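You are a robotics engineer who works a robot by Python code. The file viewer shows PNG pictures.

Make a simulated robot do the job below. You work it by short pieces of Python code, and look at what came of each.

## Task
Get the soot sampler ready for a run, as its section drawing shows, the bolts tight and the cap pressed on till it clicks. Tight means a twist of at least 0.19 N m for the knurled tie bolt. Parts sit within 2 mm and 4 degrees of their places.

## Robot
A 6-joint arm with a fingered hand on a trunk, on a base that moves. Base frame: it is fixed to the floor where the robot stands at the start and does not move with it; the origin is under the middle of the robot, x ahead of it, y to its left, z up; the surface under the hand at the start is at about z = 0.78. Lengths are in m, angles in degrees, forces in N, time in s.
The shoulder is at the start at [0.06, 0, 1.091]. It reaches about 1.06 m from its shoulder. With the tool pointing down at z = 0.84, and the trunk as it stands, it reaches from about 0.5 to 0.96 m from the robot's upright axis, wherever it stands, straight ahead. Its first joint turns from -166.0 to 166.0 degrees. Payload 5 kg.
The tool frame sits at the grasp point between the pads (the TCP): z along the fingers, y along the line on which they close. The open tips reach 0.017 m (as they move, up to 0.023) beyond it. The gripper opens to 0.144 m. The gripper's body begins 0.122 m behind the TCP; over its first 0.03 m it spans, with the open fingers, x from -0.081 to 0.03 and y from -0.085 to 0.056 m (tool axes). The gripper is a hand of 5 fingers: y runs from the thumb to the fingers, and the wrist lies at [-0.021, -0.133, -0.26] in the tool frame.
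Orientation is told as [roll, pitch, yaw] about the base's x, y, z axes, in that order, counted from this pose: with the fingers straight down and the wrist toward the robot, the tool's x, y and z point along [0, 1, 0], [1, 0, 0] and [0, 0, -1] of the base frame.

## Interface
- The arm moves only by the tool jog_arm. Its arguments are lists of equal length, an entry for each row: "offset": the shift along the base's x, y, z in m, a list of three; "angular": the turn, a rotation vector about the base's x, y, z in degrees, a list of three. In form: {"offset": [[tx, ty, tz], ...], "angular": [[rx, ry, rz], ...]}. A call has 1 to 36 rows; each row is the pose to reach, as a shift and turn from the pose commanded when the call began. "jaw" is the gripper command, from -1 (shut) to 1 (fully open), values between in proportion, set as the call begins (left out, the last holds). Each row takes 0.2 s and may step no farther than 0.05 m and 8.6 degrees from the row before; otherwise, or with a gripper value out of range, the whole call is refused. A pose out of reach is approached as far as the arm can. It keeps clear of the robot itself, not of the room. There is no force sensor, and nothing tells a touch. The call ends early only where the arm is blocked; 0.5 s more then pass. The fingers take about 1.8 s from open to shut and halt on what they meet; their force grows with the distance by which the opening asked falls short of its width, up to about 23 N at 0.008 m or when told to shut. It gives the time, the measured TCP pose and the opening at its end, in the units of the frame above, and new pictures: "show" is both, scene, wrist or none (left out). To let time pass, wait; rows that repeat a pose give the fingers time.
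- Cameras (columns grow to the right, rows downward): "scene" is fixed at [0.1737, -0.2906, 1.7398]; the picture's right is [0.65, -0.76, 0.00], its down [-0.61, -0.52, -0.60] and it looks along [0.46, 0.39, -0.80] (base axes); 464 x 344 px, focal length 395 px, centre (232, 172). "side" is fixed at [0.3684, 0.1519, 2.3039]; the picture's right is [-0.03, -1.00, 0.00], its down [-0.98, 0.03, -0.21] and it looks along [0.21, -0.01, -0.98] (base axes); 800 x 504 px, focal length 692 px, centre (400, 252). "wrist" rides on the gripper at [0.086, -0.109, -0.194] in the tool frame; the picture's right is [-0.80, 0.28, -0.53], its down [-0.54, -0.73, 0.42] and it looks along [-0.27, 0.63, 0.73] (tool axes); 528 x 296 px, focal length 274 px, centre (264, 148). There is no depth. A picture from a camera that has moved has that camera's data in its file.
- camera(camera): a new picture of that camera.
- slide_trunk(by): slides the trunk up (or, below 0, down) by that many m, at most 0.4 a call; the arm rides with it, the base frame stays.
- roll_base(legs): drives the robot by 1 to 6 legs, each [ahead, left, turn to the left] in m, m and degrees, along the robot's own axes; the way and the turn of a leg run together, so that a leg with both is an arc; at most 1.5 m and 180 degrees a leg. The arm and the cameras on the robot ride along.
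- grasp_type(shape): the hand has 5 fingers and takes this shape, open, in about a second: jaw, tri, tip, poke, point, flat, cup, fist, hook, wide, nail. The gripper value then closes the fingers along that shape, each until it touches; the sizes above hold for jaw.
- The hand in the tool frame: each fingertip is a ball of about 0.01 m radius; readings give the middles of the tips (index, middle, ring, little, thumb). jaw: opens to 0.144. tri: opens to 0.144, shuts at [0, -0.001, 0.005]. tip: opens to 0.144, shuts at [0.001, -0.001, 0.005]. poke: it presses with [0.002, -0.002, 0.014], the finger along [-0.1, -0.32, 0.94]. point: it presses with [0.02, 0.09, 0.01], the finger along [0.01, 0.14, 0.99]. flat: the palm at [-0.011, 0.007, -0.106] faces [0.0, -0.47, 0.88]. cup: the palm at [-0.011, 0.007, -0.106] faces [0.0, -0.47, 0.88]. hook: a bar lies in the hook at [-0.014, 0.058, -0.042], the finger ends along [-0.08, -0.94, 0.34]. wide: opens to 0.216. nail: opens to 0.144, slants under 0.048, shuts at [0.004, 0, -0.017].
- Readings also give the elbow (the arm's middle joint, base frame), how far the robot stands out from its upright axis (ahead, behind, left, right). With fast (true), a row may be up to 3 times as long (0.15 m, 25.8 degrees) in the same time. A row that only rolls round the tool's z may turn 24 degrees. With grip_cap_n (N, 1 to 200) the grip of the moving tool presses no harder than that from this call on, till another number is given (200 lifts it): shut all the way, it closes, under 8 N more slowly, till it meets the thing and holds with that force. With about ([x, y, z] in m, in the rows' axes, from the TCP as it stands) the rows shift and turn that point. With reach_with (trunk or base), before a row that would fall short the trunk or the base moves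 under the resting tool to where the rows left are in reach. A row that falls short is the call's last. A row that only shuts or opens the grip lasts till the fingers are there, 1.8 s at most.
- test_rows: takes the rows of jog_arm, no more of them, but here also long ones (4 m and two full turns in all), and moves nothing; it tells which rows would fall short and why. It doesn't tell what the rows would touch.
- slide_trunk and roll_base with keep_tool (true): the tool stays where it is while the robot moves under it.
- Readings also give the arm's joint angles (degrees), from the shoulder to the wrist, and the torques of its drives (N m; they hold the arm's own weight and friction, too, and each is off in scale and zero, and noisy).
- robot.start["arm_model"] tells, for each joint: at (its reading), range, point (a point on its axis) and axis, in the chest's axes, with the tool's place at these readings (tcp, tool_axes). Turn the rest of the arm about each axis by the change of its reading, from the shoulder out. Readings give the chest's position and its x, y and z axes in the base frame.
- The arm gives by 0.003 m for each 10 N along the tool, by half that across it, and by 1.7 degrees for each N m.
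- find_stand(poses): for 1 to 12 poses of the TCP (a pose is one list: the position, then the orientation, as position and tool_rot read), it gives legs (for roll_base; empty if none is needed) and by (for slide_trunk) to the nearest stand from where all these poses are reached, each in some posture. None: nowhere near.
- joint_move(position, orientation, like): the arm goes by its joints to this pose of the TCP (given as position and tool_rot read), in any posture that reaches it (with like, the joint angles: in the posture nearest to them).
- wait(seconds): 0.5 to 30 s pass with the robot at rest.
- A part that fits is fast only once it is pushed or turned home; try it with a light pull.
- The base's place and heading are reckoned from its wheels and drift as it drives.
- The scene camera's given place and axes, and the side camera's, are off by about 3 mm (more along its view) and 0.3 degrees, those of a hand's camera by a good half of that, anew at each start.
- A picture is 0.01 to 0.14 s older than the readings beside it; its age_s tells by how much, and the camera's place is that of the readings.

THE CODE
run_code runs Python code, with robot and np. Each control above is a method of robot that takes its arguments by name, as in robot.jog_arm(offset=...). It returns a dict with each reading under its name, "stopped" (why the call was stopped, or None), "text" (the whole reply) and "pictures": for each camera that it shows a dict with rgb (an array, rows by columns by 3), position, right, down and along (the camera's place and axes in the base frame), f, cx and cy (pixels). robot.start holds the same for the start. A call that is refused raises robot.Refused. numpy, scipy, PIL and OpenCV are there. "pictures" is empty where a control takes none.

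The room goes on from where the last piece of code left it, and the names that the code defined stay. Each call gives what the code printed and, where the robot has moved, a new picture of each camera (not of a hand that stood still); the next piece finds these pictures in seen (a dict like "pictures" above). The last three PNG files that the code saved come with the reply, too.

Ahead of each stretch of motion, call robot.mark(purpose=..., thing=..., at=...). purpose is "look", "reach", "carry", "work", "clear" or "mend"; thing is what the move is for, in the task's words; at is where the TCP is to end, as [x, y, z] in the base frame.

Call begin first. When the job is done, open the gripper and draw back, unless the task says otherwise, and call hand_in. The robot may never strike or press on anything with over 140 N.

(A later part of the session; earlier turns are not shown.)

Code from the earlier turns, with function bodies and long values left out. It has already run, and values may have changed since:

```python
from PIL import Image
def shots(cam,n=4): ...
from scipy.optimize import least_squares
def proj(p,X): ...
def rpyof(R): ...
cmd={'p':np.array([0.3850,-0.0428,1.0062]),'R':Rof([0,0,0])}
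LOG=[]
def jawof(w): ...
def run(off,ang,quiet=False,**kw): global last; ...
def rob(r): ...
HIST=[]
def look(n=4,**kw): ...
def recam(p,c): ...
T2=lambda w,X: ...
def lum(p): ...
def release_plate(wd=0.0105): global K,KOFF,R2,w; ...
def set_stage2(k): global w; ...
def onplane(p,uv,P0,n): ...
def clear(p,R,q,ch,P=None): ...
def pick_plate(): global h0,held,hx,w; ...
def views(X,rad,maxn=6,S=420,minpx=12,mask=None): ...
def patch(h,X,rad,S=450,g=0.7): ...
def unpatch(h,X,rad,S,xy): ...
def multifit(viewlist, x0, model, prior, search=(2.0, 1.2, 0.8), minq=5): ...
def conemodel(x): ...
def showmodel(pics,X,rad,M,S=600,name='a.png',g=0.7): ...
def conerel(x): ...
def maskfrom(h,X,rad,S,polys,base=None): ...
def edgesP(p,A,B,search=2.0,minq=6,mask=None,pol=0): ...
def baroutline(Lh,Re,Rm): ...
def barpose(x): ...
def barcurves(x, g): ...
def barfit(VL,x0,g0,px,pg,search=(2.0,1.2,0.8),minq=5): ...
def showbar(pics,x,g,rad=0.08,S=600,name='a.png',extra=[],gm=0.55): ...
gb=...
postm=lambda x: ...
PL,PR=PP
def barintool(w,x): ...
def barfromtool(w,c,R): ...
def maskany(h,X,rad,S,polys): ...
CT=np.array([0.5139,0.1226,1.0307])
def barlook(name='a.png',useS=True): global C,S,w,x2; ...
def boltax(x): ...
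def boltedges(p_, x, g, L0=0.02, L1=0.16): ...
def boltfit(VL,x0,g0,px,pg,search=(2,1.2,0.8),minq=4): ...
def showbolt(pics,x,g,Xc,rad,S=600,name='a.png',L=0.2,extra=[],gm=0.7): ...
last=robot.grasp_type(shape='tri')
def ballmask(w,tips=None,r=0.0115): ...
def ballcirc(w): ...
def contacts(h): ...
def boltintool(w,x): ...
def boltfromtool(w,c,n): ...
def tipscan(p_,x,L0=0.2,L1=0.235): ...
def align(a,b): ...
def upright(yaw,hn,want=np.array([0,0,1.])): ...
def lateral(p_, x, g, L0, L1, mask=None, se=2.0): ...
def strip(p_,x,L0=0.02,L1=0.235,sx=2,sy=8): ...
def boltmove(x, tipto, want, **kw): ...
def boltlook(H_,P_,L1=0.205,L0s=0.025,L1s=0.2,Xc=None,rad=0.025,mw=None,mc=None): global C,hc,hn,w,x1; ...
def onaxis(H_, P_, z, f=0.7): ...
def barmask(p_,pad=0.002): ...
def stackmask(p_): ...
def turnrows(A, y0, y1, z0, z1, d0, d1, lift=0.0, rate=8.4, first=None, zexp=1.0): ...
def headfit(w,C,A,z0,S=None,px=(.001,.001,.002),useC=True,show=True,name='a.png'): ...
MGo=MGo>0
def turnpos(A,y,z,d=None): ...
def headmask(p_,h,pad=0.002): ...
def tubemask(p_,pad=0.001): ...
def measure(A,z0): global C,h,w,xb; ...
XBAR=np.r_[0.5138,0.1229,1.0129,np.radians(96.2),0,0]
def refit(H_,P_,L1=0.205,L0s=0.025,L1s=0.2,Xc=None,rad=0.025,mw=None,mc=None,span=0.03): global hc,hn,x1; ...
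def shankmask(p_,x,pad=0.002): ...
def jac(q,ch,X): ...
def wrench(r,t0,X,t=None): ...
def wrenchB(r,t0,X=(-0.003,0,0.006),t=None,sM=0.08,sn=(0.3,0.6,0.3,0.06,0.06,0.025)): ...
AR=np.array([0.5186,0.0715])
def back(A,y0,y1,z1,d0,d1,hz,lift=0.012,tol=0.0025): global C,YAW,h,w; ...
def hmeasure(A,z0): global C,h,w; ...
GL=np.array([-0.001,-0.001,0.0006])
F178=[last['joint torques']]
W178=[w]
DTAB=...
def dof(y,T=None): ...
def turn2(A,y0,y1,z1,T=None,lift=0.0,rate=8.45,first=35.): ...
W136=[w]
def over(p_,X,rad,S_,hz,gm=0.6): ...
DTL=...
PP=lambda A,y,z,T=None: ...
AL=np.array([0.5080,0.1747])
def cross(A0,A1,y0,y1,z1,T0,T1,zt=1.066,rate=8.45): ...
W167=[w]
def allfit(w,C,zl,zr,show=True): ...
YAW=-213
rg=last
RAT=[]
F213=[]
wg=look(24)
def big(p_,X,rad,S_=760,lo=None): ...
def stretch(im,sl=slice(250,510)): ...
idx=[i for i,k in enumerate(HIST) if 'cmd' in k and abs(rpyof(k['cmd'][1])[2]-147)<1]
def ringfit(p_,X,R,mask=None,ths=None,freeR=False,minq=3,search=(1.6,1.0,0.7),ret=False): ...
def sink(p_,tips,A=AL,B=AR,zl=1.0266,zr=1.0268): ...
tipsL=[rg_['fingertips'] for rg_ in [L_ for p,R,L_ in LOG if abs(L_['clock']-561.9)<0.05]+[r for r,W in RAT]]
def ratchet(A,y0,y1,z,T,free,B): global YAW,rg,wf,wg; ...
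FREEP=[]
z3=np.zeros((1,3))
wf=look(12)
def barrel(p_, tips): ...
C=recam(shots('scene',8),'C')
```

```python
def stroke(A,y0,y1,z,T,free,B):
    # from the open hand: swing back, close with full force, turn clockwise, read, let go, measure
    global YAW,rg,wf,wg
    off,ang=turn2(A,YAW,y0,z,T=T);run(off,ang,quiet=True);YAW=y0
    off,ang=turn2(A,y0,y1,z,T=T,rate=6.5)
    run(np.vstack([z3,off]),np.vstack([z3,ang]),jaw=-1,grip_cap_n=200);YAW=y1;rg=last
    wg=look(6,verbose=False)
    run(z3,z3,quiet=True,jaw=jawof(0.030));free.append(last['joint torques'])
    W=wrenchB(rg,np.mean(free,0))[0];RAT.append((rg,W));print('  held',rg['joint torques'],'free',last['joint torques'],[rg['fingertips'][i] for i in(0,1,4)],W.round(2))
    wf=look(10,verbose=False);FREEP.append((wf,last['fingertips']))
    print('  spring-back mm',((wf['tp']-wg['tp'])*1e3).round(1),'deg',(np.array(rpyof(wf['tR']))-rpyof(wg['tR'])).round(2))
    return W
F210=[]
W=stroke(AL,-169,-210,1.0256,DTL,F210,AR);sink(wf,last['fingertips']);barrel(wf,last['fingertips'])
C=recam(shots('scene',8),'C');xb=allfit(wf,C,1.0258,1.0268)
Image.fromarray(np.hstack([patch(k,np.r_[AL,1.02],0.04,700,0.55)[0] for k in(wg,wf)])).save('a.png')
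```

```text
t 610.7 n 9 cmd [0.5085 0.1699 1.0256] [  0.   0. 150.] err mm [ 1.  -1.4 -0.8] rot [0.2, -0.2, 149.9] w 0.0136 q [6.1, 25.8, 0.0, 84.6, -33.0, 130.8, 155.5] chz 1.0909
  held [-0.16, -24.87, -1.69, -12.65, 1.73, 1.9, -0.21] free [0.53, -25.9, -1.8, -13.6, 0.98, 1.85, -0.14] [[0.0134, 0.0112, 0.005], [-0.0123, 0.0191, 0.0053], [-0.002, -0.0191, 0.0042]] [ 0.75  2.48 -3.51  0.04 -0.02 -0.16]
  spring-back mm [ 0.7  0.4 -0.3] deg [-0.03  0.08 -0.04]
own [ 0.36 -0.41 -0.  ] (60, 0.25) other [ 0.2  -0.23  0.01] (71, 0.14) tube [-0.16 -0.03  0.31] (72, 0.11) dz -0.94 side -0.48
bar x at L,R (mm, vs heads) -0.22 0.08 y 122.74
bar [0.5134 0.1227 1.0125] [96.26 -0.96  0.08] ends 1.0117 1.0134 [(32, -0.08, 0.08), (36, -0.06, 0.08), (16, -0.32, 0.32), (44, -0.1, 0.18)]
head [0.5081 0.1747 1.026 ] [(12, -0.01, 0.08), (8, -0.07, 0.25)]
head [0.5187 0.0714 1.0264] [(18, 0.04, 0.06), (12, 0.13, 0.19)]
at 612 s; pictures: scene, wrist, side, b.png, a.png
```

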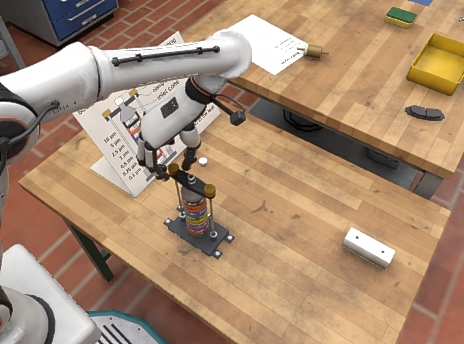

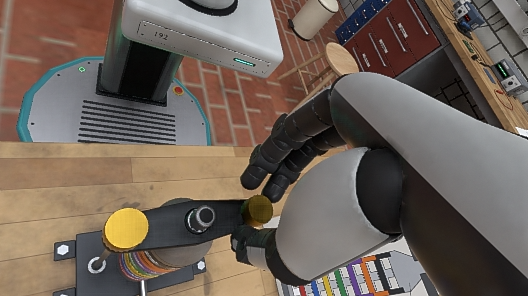

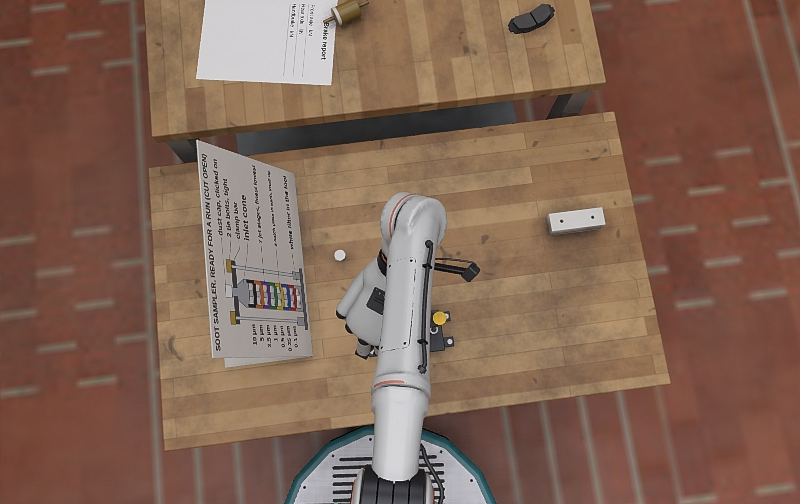

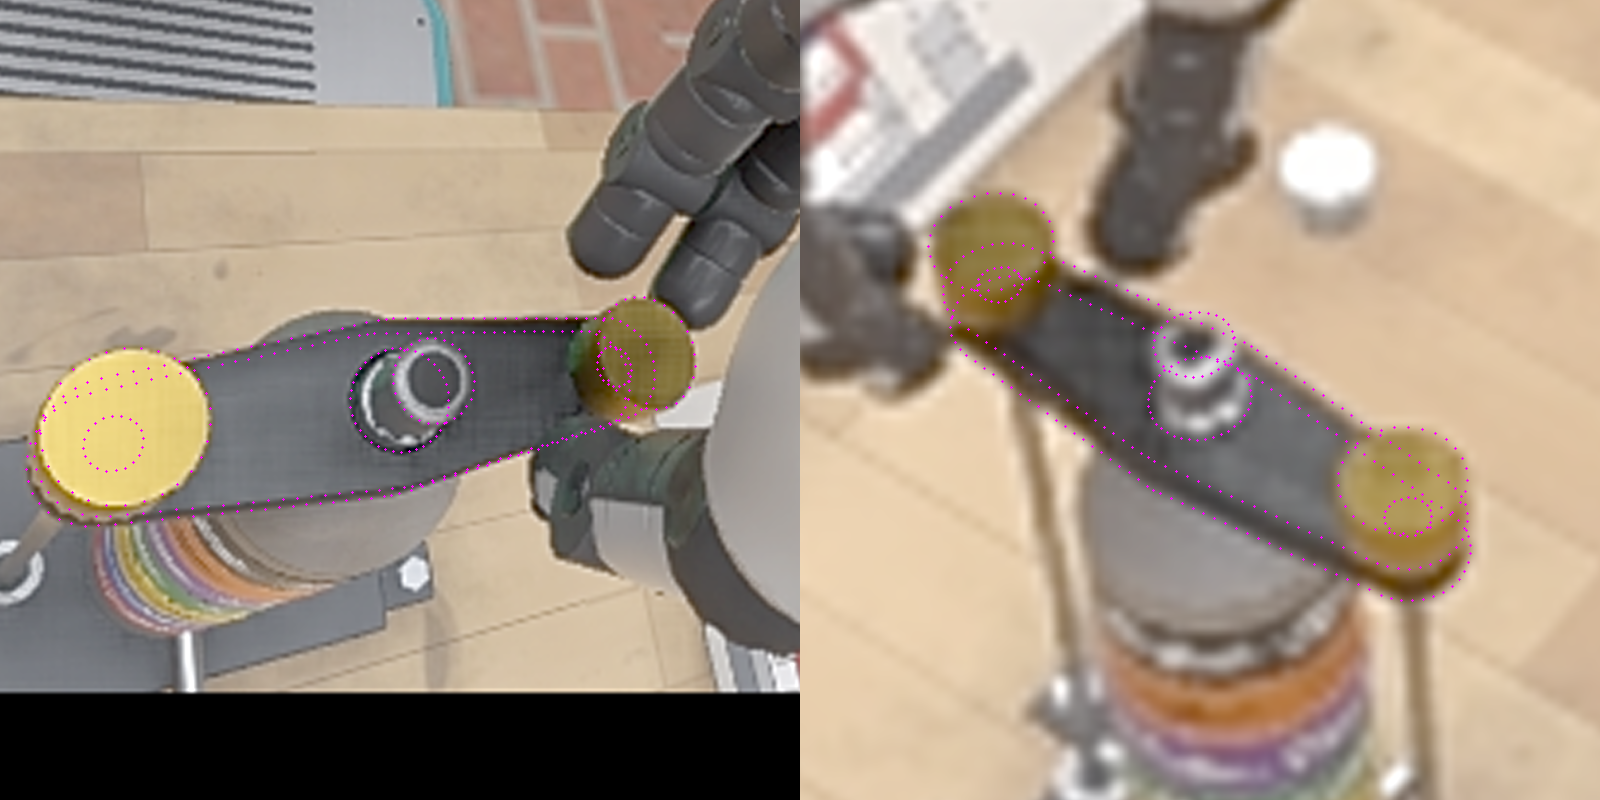

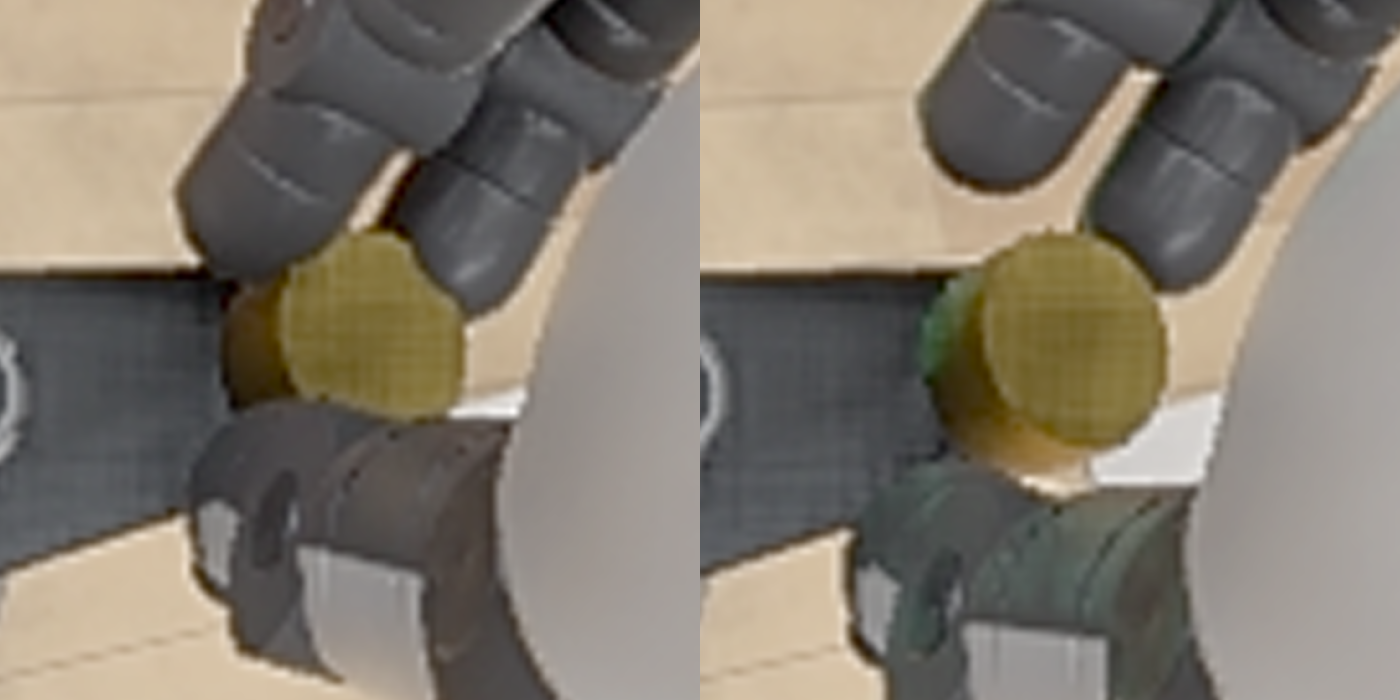

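```python
off,ang=cross(AL,AR,-210,-136,1.0262,DTL,DTAB,zt=1.062)
print(np.c_[off+cmd['p'],ang[:,2]-210].round(4))
t=robot.test_rows(offset=np.round(off,5).tolist(),angular=np.round(ang,3).tolist());print(t['text'][:60])
```

```text
[[   0.5086    0.1699    1.0268 -207.5333]
 [   0.5088    0.1699    1.035  -202.6   ]
 [   0.509     0.1699    1.0468 -197.6667]
 [   0.5092    0.17      1.0574 -192.7333]
 [   0.5099    0.1653    1.062  -187.8   ]
 [   0.5116    0.151     1.062  -182.8667]
 [   0.5138    0.131     1.062  -177.9333]
 [   0.5163    0.1089    1.062  -173.    ]
 [   0.5185    0.0885    1.062  -168.0667]
 [   0.5203    0.0735    1.062  -163.1333]
 [   0.521     0.0678    1.0612 -158.2   ]
 [   0.5212    0.068     1.0546 -153.2667]
 [   0.5214    0.0683    1.0444 -148.3333]
 [   0.5215    0.0685    1.0341 -143.4   ]
 [   0.5216    0.0687    1.0272 -138.4667]
 [   0.5217    0.0688    1.0262 -136.    ]]
every row is in reach
fingertips at the last pose, as now be
at 612 s; pictures: scene, wrist, side
```

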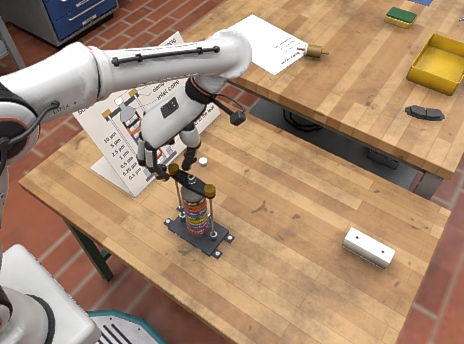

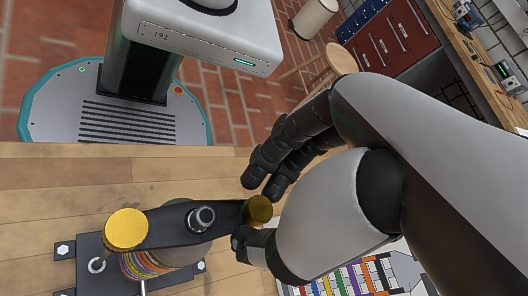

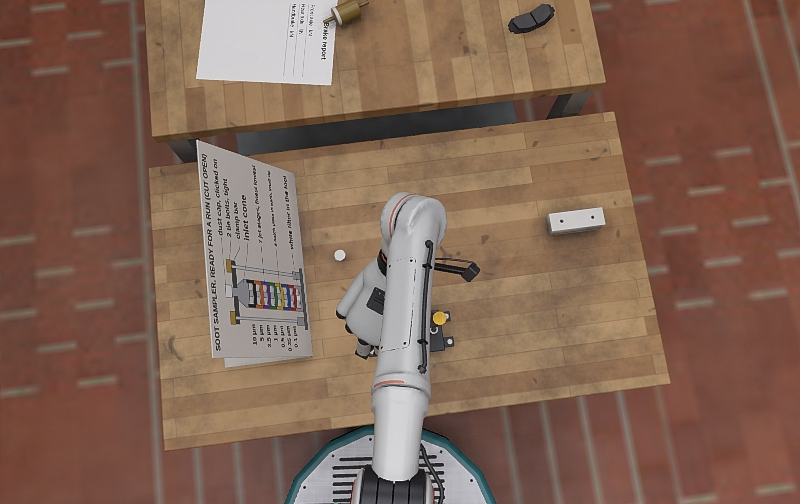

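```python
robot.mark(purpose="reach",thing="right tie bolt",at=(cmd['p']+off[-1]).round(4).tolist())
run(off,ang,jaw=jawof(0.034));YAW=-136
w=look(8);C=recam(shots('scene',8),'C');h,info=headfit(w,C,AR,1.0268,show=False);ht=T2(w,h);print(h,ht,last['joint torques']);W136.append(w)
assert np.abs(ht[:2]-GL[:2]).max()<0.002
def twist(A,y1,z,T,free):
    global YAW,rg,wf,wg
    off,ang=turn2(A,YAW,y1,z,T=T,rate=6.5)
    run(np.vstack([z3,off]),np.vstack([z3,ang]),jaw=-1,grip_cap_n=200);YAW=y1;rg=last
    wg=look(6,verbose=False)
    run(z3,z3,quiet=True,jaw=jawof(0.030));free.append(last['joint torques'])
    W=wrenchB(rg,np.mean(free,0))[0];RAT.append((rg,W));print('  held',rg['joint torques'],'free',last['joint torques'],[rg['fingertips'][i] for i in(0,1,4)],W.round(2))
    wf=look(10,verbose=False)
    print('  spring-back mm',((wf['tp']-wg['tp'])*1e3).round(1),'deg',(np.array(rpyof(wf['tR']))-rpyof(wg['tR'])).round(2))
    return W
robot.mark(purpose="work",thing="right tie bolt",at=PP(AR,-178,1.0262).round(4).tolist())
W=twist(AR,-178,1.0262,DTAB,F178);W178.append(wf)
def sinkR(p_,tips):
    m=ballmask(p_,tips,r=0.0105)|MGo;X=np.r_[AR,1.0268]
    a=ringfit(p_,X,0.0124,m);b=ringfit(p_,PR,0.0095,shankmask(p_,np.r_[X,0,0],0.001),freeR=True)
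    d=X-p_['position'];u=d[:2]/abs(d[2]);dz=(a[0][:2]@u)/(u@u);print('head',a[0].round(2),a[1:],'post',b[0].round(2),'dz %.2f side %.2f'%(dz,np.cross(u,a[0][:2])/np.linalg.norm(u)))
for k in W178: sinkR(k,last['fingertips'])
Image.fromarray(np.hstack([over(k,np.r_[AR,1.014],0.022,500,1.0268) for k in W178])).save('b.png')
```

```text
t 615.8 n 16 cmd [0.5217 0.0688 1.0262] [   0.    0. -136.] err mm [ 0.4 -1.5  0.2] rot [-0.4, -0.2, -136.1] w 0.0331 q [0.8, 20.4, 0.0, 92.4, -64.3, 116.9, 100.1] chz 1.0909
loc n 335 rms 0.69 dx [-3.6  0.6  1.1] [-0.03  0.16  0.  ] tool [0.5178 0.0692 1.0271] [  -0.46   -0.35 -136.12] -cmd [-3.9  0.4  0.9]
[0.5186 0.0715 1.0266] [-0.0011 -0.0022  0.0005] [0.16, -24.55, -1.76, -14.02, -1.41, 0.45, -0.11]
t 619.5 n 9 cmd [0.5203 0.0672 1.0262] [   0.    0. -178.] err mm [ 0.2 -1.3 -1.2] rot [0.1, -0.1, -177.9] w 0.0143 q [8.5, 29.3, 0.0, 79.4, -59.2, 137.8, 117.0] chz 1.0909
  held [0.4, -27.7, -1.84, -13.31, -0.06, 1.37, -0.02] free [0.55, -27.07, -1.82, -13.66, -0.31, 0.93, -0.15] [[0.012, 0.0123, 0.0047], [-0.0128, 0.019, 0.0066], [-0.0016, -0.0198, 0.0047]] [-0.95  0.88  0.37 -0.02 -0.01 -0.17]
  spring-back mm [-0.3  0.7  0.2] deg [-0.05  0.09 -0.32]
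head [-0.68  0.2  -0.  ] (59, 0.32) post [-0.49  0.35 -0.37] dz 0.93 side 0.25
head [-0.3   0.13 -0.  ] (56, 0.28) post [-0.4   0.19 -0.45] dz 0.44 side 0.08
head [-0.32 -0.11 -0.  ] (60, 0.32) post [-0.45  0.34 -0.44] dz 0.27 side 0.28
at 621 s; pictures: scene, wrist, side, b.png
```

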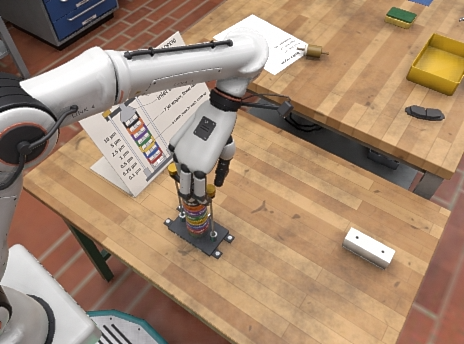

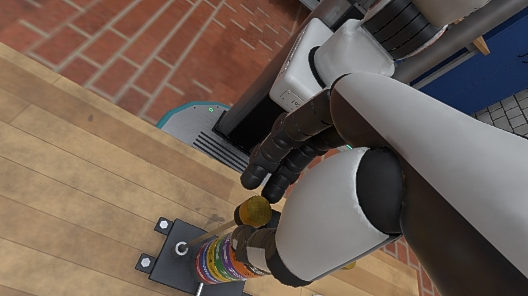

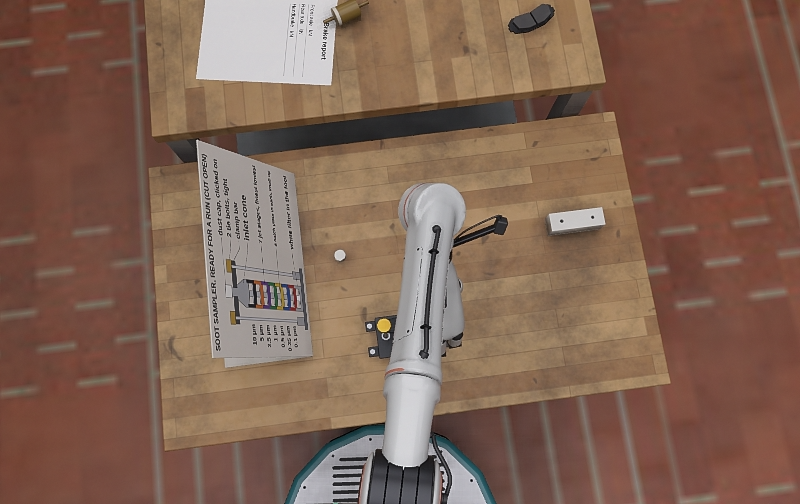

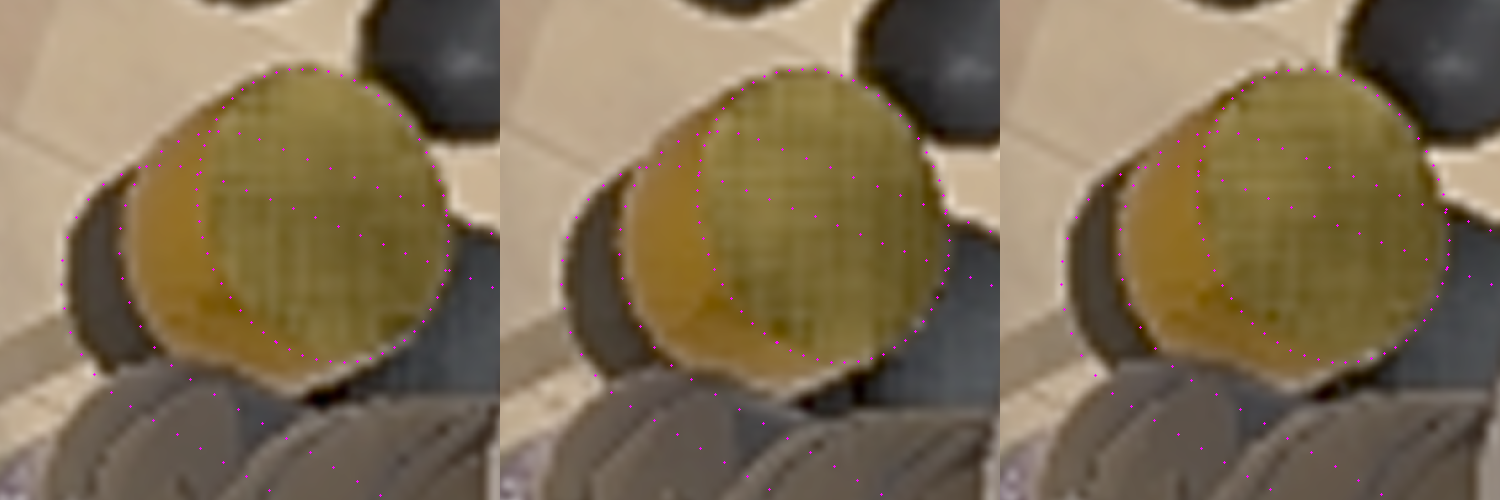

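```python
def again(A,y0,y1,z,T,free):
    global YAW
    off,ang=turn2(A,YAW,y0,z,T=T);run(off,ang,quiet=True);YAW=y0
    return twist(A,y1,z,T,free)
for i in range(2):
    W=again(AR,-135,-178,1.026,DTAB,F178);W178.append(wf);sinkR(wf,last['fingertips'])
    if W[5]<-0.33 or wg['tp'][2]>1.0298: break
Image.fromarray(np.hstack([patch(k,np.r_[AR,1.02],0.04,700,0.55)[0] for k in(wg,wf)])).save('a.png')
```

```text
t 625.4 n 9 cmd [0.5203 0.0672 1.026 ] [   0.    0. -178.] err mm [-0.5 -0.2 -0.1] rot [0.3, -0.3, -177.6] w 0.0159 q [8.4, 29.4, 0.0, 79.2, -59.6, 138.1, 116.8] chz 1.0909
  held [0.16, -27.58, -1.71, -13.61, 0.32, 1.54, -0.08] free [0.65, -26.92, -1.75, -13.73, -0.31, 0.9, -0.15] [[0.0117, 0.0118, 0.0049], [-0.0131, 0.0189, 0.0047], [-0.0031, -0.0199, 0.0026]] [-0.31  1.91  0.47  0.02 -0.01 -0.22]
  spring-back mm [-0.3  0.7  0.1] deg [-0.08  0.11 -0.31]
head [-0.32 -0.16  0.  ] (59, 0.31) post [-0.59  0.28 -0.41] dz 0.21 side 0.32
t 631.4 n 9 cmd [0.5203 0.0672 1.026 ] [   0.    0. -178.] err mm [ 0.2 -0.3  0.9] rot [0.2, 0.1, -178.0] w 0.0161 q [8.5, 29.1, 0.0, 79.5, -58.9, 137.6, 117.4] chz 1.0909
  held [-0.64, -26.89, -1.78, -13.11, 0.78, 2.24, -0.19] free [0.63, -27.13, -1.8, -13.71, -0.34, 0.94, -0.19] [[0.0123, 0.0125, 0.0049], [-0.0119, 0.0187, 0.006], [-0.0024, -0.0197, 0.0043]] [-2.47  3.94  1.12  0.02  0.01 -0.18]
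  spring-back mm [-0.4  1.  -0.7] deg [-0.16  0.04 -0.12]
head [-0.15 -0.05 -0.  ] (57, 0.29) post [-0.46  0.27 -0.42] dz 0.13 side 0.13
at 633 s; pictures: scene, wrist, side, a.png
```

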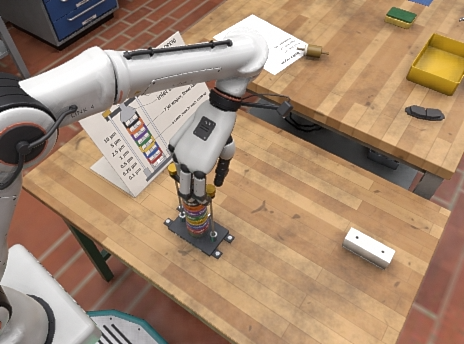

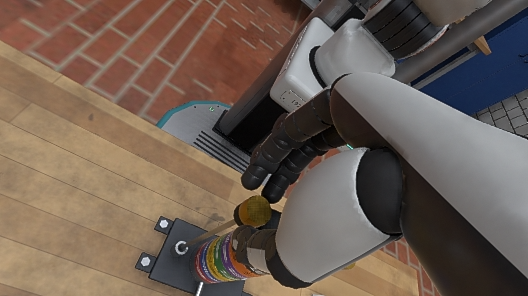

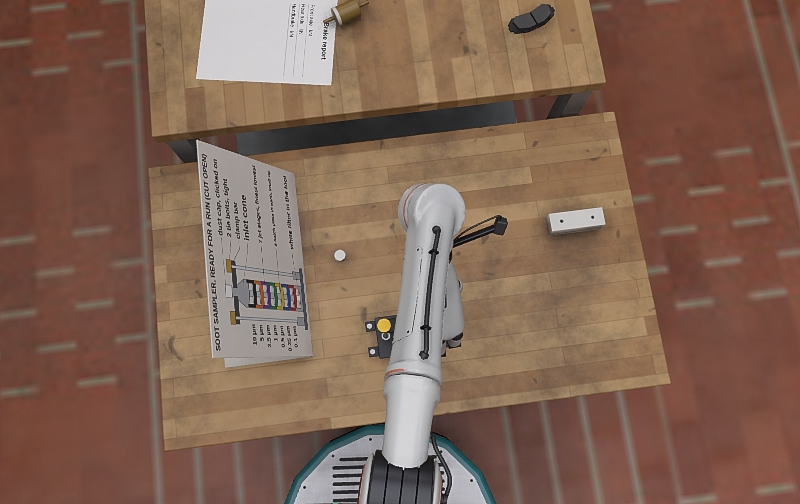

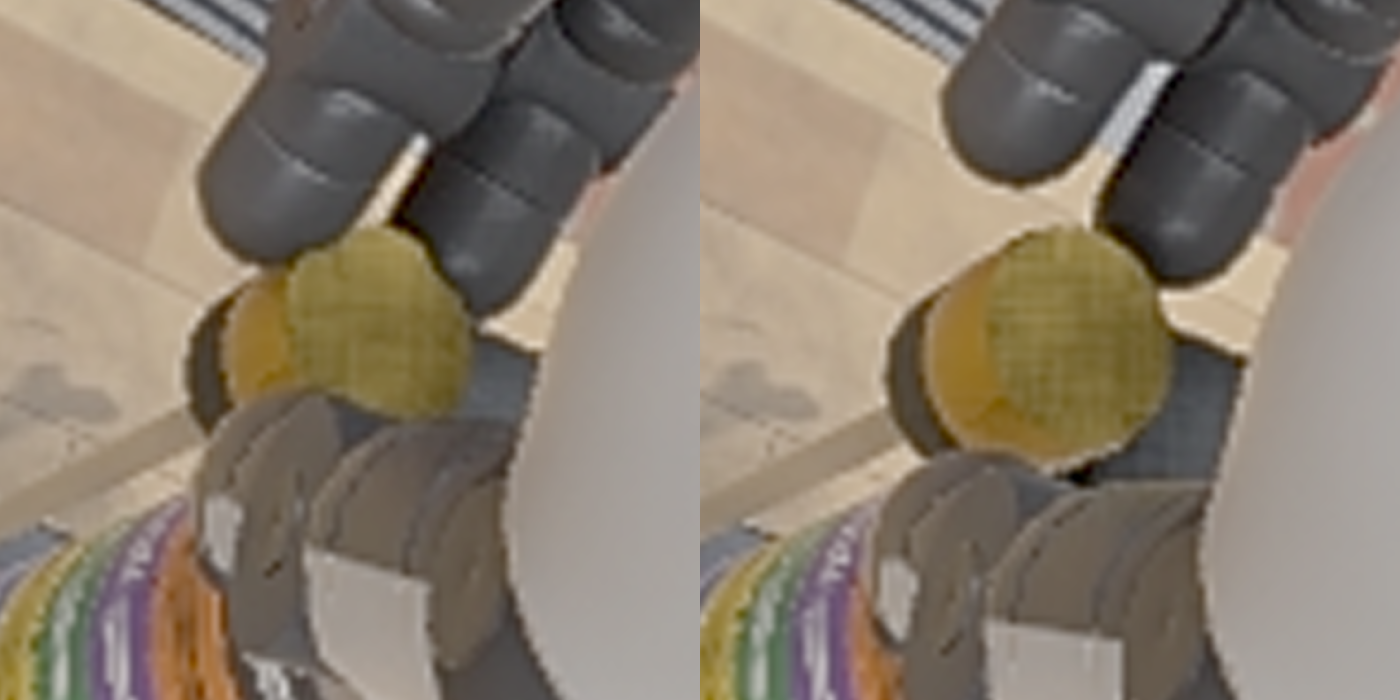

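```python
for i in range(3):
    W=again(AR,-135,-178,1.0259,DTAB,F178);W178.append(wf);sinkR(wf,last['fingertips'])
    if W[5]<-0.33 or wg['tp'][2]>1.0298: break
Image.fromarray(np.hstack([patch(k,np.r_[AR,1.02],0.04,700,0.55)[0] for k in(wg,wf)])).save('a.png')
Image.fromarray(np.hstack([over(k,np.r_[AR,1.014],0.022,500,1.0268) for k in [W178[1],W178[4],W178[-1]]])).save('b.png')
```

```text
t 637.3 n 9 cmd [0.5203 0.0672 1.0259] [   0.    0. -178.] err mm [ 1.4  0.8 -1.2] rot [0.3, -0.1, -177.7] w 0.018 q [8.4, 29.3, 0.0, 79.3, -59.3, 138.0, 117.0] chz 1.0909
  held [1.8, -27.64, -1.86, -13.07, -0.58, 1.34, 0.15] free [0.44, -26.81, -1.69, -13.8, -0.33, 0.94, -0.16] [[0.0123, 0.0156, 0.0047], [-0.011, 0.0199, 0.0047], [-0.0024, -0.0192, 0.0034]] [-2.51 -0.97  0.83  0.02 -0.01 -0.28]
  spring-back mm [-1.  -0.2  0.2] deg [-0.05  0.01 -0.48]
head [-0.25 -0.22 -0.  ] (62, 0.32) post [-0.51  0.26 -0.41] dz 0.09 side 0.32
t 643.2 n 9 cmd [0.5203 0.0672 1.0259] [   0.    0. -178.] err mm [-0.4 -0.5  0.2] rot [0.3, -0.2, -177.5] w 0.0169 q [8.3, 29.3, 0.0, 79.4, -59.5, 137.9, 117.0] chz 1.0909
  held [0.67, -27.44, -1.8, -13.51, -0.3, 1.24, 0.05] free [0.46, -26.93, -1.82, -13.8, -0.33, 0.98, -0.15] [[0.0125, 0.013, 0.0049], [-0.0117, 0.019, 0.0066], [-0.0026, -0.0194, 0.0024]] [-0.74  0.09  0.47 -0.03 -0.   -0.21]
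  spring-back mm [-0.1  0.5  0.1] deg [-0.31  0.25 -0.73]
head [-0.11 -0.08 -0.  ] (63, 0.31) post [-0.44  0.27 -0.36] dz 0.06 side 0.13
t 649.9 n 9 cmd [0.5203 0.0672 1.0259] [   0.    0. -178.] err mm [ 0.6 -1.7 -0.6] rot [-0.1, -0.1, -177.8] w 0.0141 q [8.6, 29.4, 0.0, 79.1, -59.2, 138.1, 116.7] chz 1.0909
  held [0.52, -27.79, -1.82, -12.95, -0.37, 1.34, 0.06] free [0.28, -26.81, -1.74, -13.7, -0.31, 0.94, -0.17] [[0.0133, 0.0127, 0.0056], [-0.0118, 0.0202, 0.0055], [-0.0028, -0.0189, 0.0039]] [-1.89  0.12  0.51 -0.06 -0.01 -0.18]
  spring-back mm [-0.6  0.2  0.7] deg [ 0.14  0.06 -0.4 ]
head [-0.28 -0.08 -0.  ] (62, 0.32) post [-0.51  0.42 -0.41] dz 0.24 side 0.23
at 651 s; pictures: scene, wrist, side, a.png, b.png
```

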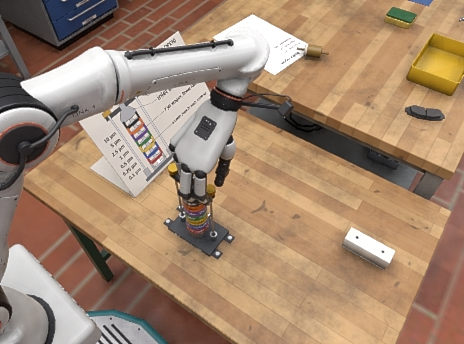

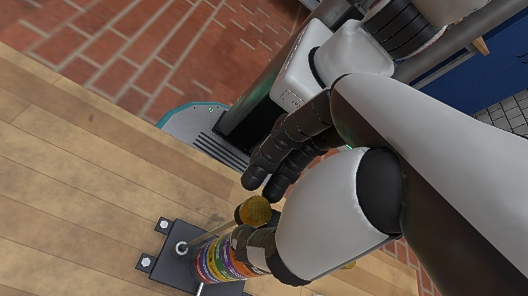

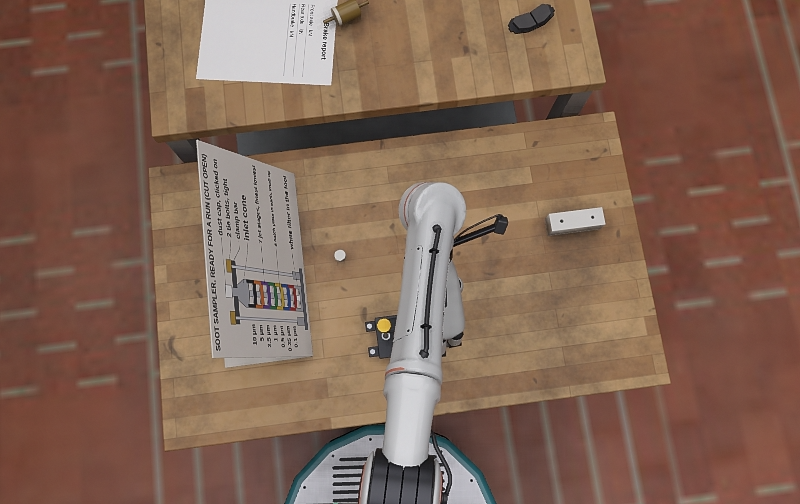

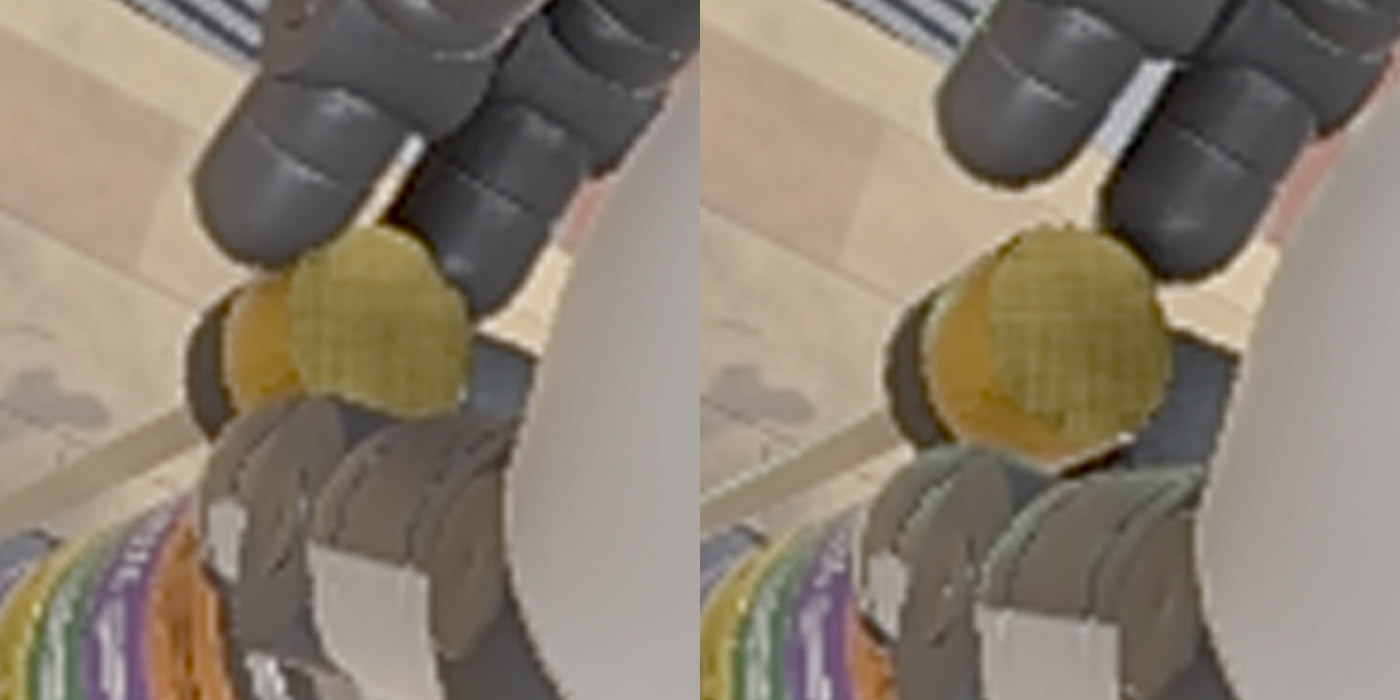

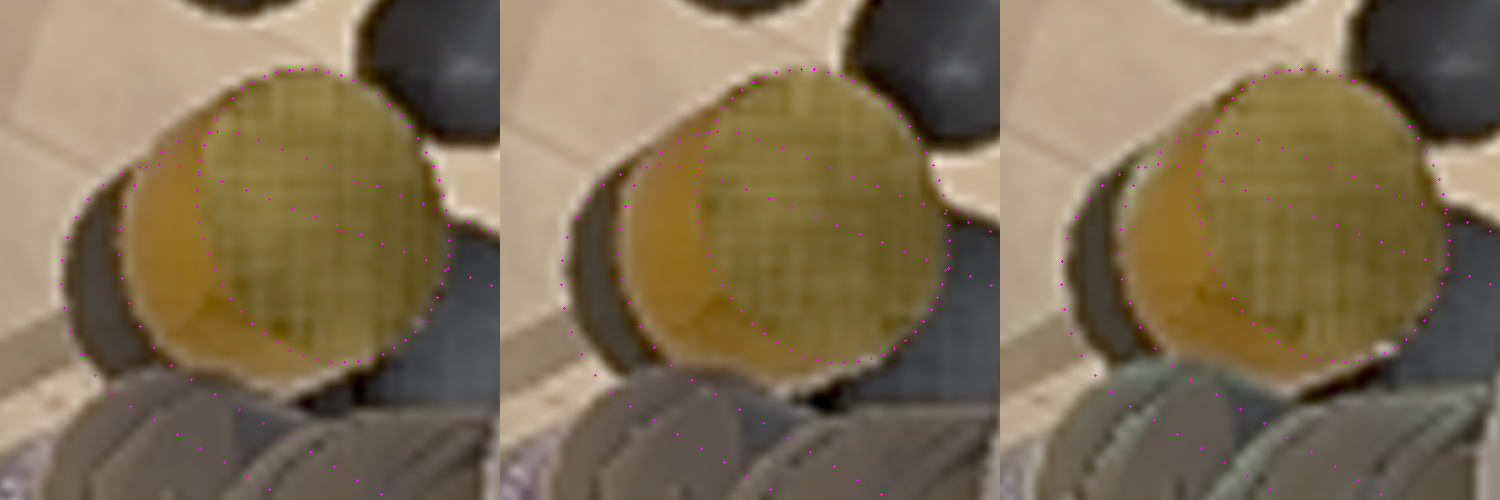

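```python
off,ang=cross(AR,AL,-178,-169,1.0254,DTAB,DTL,zt=1.062)
print(np.c_[off+cmd['p'],ang[:,2]-178].round(4)[[0,3,4,8,10,11,15]])
robot.mark(purpose="reach",thing="left tie bolt",at=(cmd['p']+off[-1]).round(4).tolist())
run(off,ang,jaw=jawof(0.034));YAW=-169
w=look(10);C=recam(shots('scene',8),'C');h,info=headfit(w,C,AL,1.0259,show=False);ht=T2(w,h);print(h,ht,last['joint torques']);W167.append(w)
xb=allfit(w,C,1.0259,1.0265)
for k in W167: print('tube',ringfit(k,CT,0.005,freeR=True),'R',ringfit(k,np.r_[AR,1.0268],0.0124),'L',ringfit(k,np.r_[AL,1.026],0.0124,MGo))
```

```text
[[   0.5203    0.0672    1.0271 -177.7   ]
 [   0.5204    0.0673    1.0574 -175.9   ]
 [   0.5199    0.0721    1.062  -175.3   ]
 [   0.5121    0.1495    1.062  -172.9   ]
 [   0.51      0.1705    1.0611 -171.7   ]
 [   0.5101    0.1705    1.0544 -171.1   ]
 [   0.5101    0.1706    1.0254 -169.    ]]
t 655.0 n 16 cmd [0.5101 0.1706 1.0254] [   0.    0. -169.] err mm [-1.  -0.5 -0.5] rot [-0.1, -0.1, -169.0] w 0.0338 q [-3.1, 25.6, 0.0, 84.8, -55.0, 134.9, 122.0] chz 1.0909
loc n 151 rms 0.75 dx [-3.2  0.4 -0. ] [0.15 0.23 0.04] tool [0.5062 0.1729 1.0272] [  -0.42   -0.05 -169.08] -cmd [-4.   2.3  1.8]
[0.5079 0.1748 1.0262] [-0.0016 -0.0021  0.001 ] [0.2, -24.93, -1.95, -13.78, -0.21, 0.97, -0.12]
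bar [0.5129 0.1231 1.0126] [95.78 -0.32 -0.03] ends 1.0123 1.0129 [(26, -0.07, 0.07), (45, -0.07, 0.07), (15, -0.2, 0.2), (44, -0.08, 0.09)]
head [0.508  0.1747 1.0264] [(18, 0.01, 0.13), (8, -0.05, 0.25)]
head [0.5185 0.0716 1.0264] [(18, -0.0, 0.19), (13, -0.18, 0.29)]
tube (array([-0.3023,  0.2427,  0.2161]), 72, 0.1) R (array([-0.0372,  0.2542, -0.    ]), 72, 0.17) L (array([-0.8321,  0.3867,  0.    ]), 65, 0.22)
tube (array([-0.4424,  0.2937,  0.223 ]), 72, 0.11) R (array([ 0.1739,  0.3271, -0.0001]), 72, 0.14) L (array([-0.2103,  0.1549, -0.    ]), 71, 0.27)
at 655 s; pictures: scene, wrist, side, b.png
```

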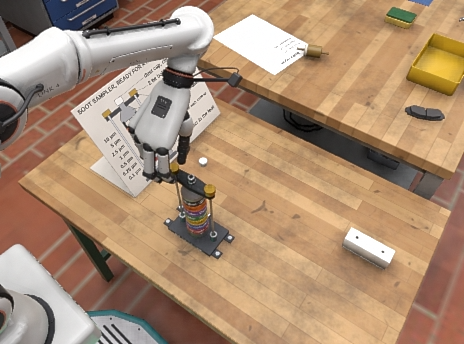

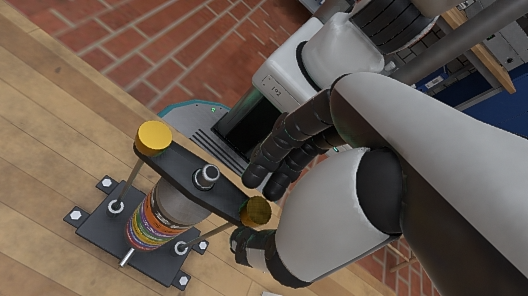

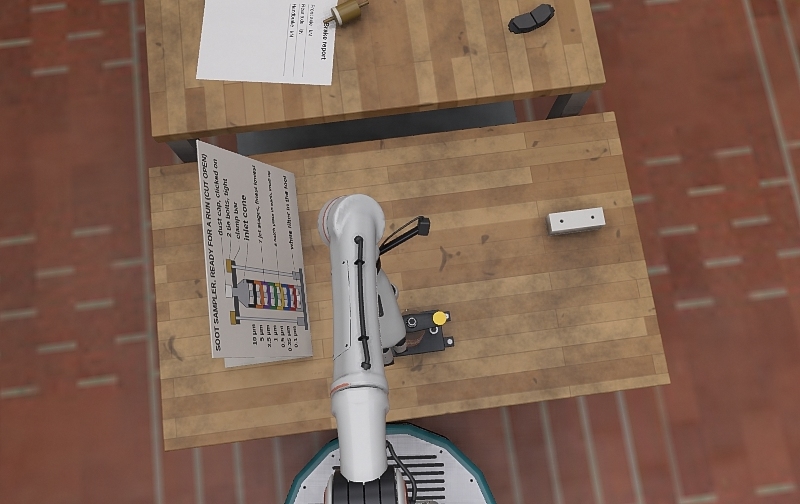

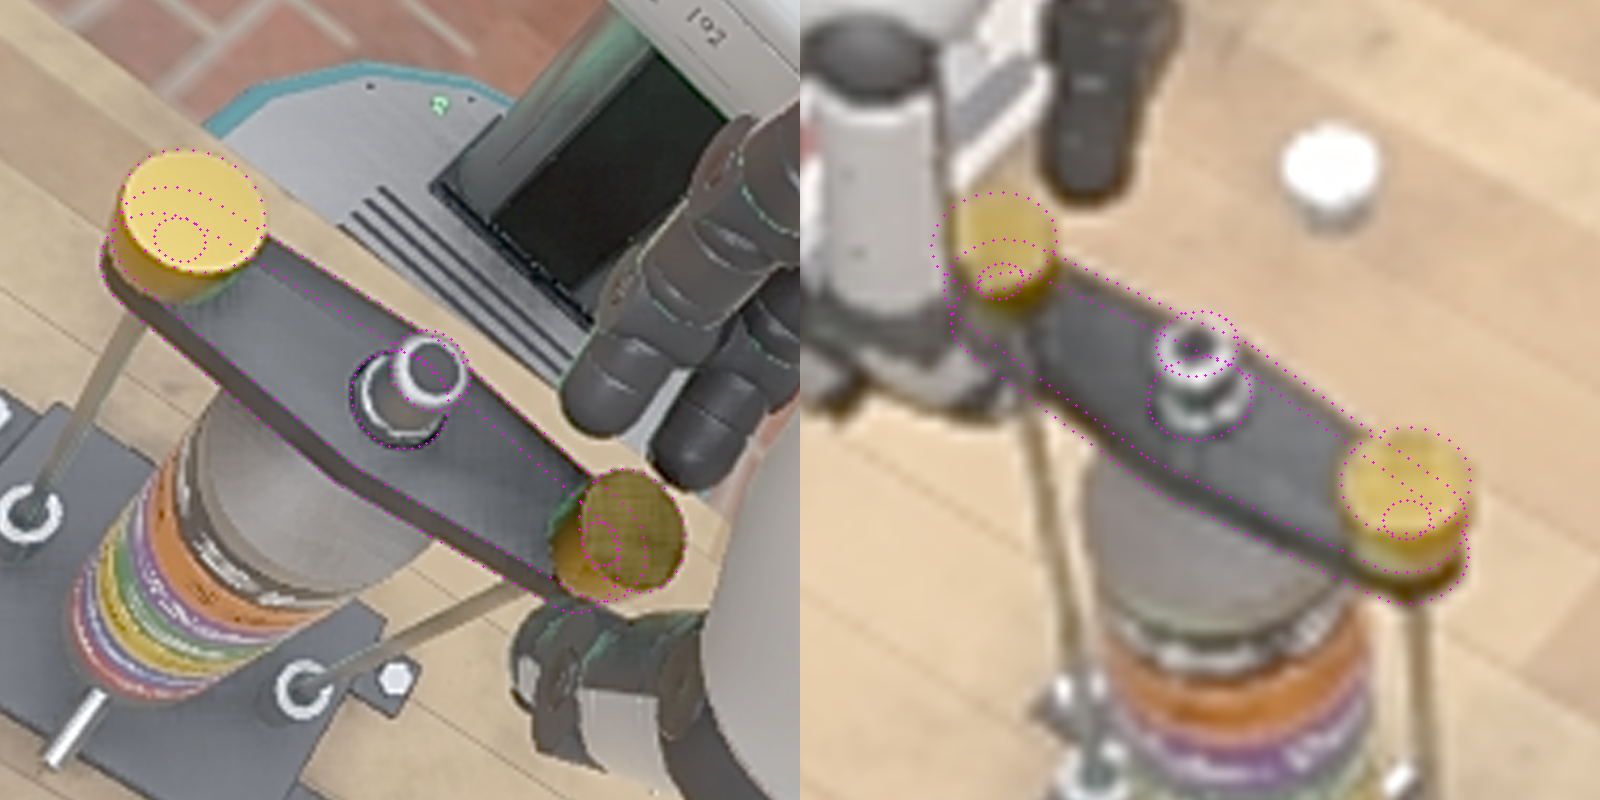

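```python
robot.mark(purpose="work",thing="left tie bolt",at=PP(AL,-210,1.0254,DTL).round(4).tolist())
W=twist(AL,-210,1.0254,DTL,F210);FREEP.append((wf,last['fingertips']));sink(wf,last['fingertips']);barrel(wf,last['fingertips'])
W=again(AL,-169,-210,1.0254,DTL,F210);FREEP.append((wf,last['fingertips']));sink(wf,last['fingertips']);barrel(wf,last['fingertips'])
Image.fromarray(np.hstack([patch(k,np.r_[AL,1.02],0.04,700,0.55)[0] for k in(wg,wf)])).save('a.png')
```

```text
t 657.7 n 9 cmd [0.5085 0.1699 1.0254] [  0.   0. 150.] err mm [ 0.5 -2.4 -0.9] rot [0.1, 0.0, 150.2] w 0.0173 q [6.2, 25.8, 0.0, 84.7, -33.0, 130.6, 155.4] chz 1.0908
  held [-1.02, -27.71, -1.8, -15.06, 2.51, 2.58, -0.22] free [0.63, -25.74, -1.85, -13.5, 0.98, 1.85, -0.15] [[0.0121, 0.0113, 0.0041], [-0.0141, 0.0208, 0.0064], [-0.0039, -0.0179, 0.0029]] [ 2.83  4.13  2.81  0.01 -0.01 -0.22]
  spring-back mm [0.9 1.9 1.3] deg [-0.15  0.12 -0.15]
own [ 0.12 -0.89 -0.  ] (60, 0.24) other [ 0.05 -0.7  -0.03] (72, 0.12) tube [-0.41 -0.63  0.31] (72, 0.11) dz -0.75 side -0.61
bar x at L,R (mm, vs heads) 0.13 -0.77 y 122.75
t 663.4 n 9 cmd [0.5085 0.1699 1.0254] [  0.   0. 150.] err mm [ 0.1 -2.2 -0.4] rot [0.2, 0.1, 150.3] w 0.0165 q [6.0, 26.0, 0.0, 84.4, -33.3, 130.8, 155.3] chz 1.0908
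  held [0.28, -26.01, -1.81, -13.22, 1.44, 2.3, 0.04] free [0.65, -25.98, -1.64, -13.61, 0.97, 1.88, -0.15] [[0.0119, 0.0144, 0.0038], [-0.0132, 0.0219, 0.0061], [-0.0038, -0.0185, 0.0037]] [-0.43  1.34 -0.24 -0.   -0.   -0.28]
  spring-back mm [-0.4  0.5  0.3] deg [-0.17  0.13 -0.34]
own [ 0.36 -0.3  -0.  ] (57, 0.24) other [ 0.25 -0.17 -0.02] (72, 0.13) tube [-0.12 -0.03  0.3 ] (72, 0.11) dz -0.77 side -0.50
bar x at L,R (mm, vs heads) 0.33 -0.88 y 122.63
at 665 s; pictures: scene, wrist, side, a.png
```

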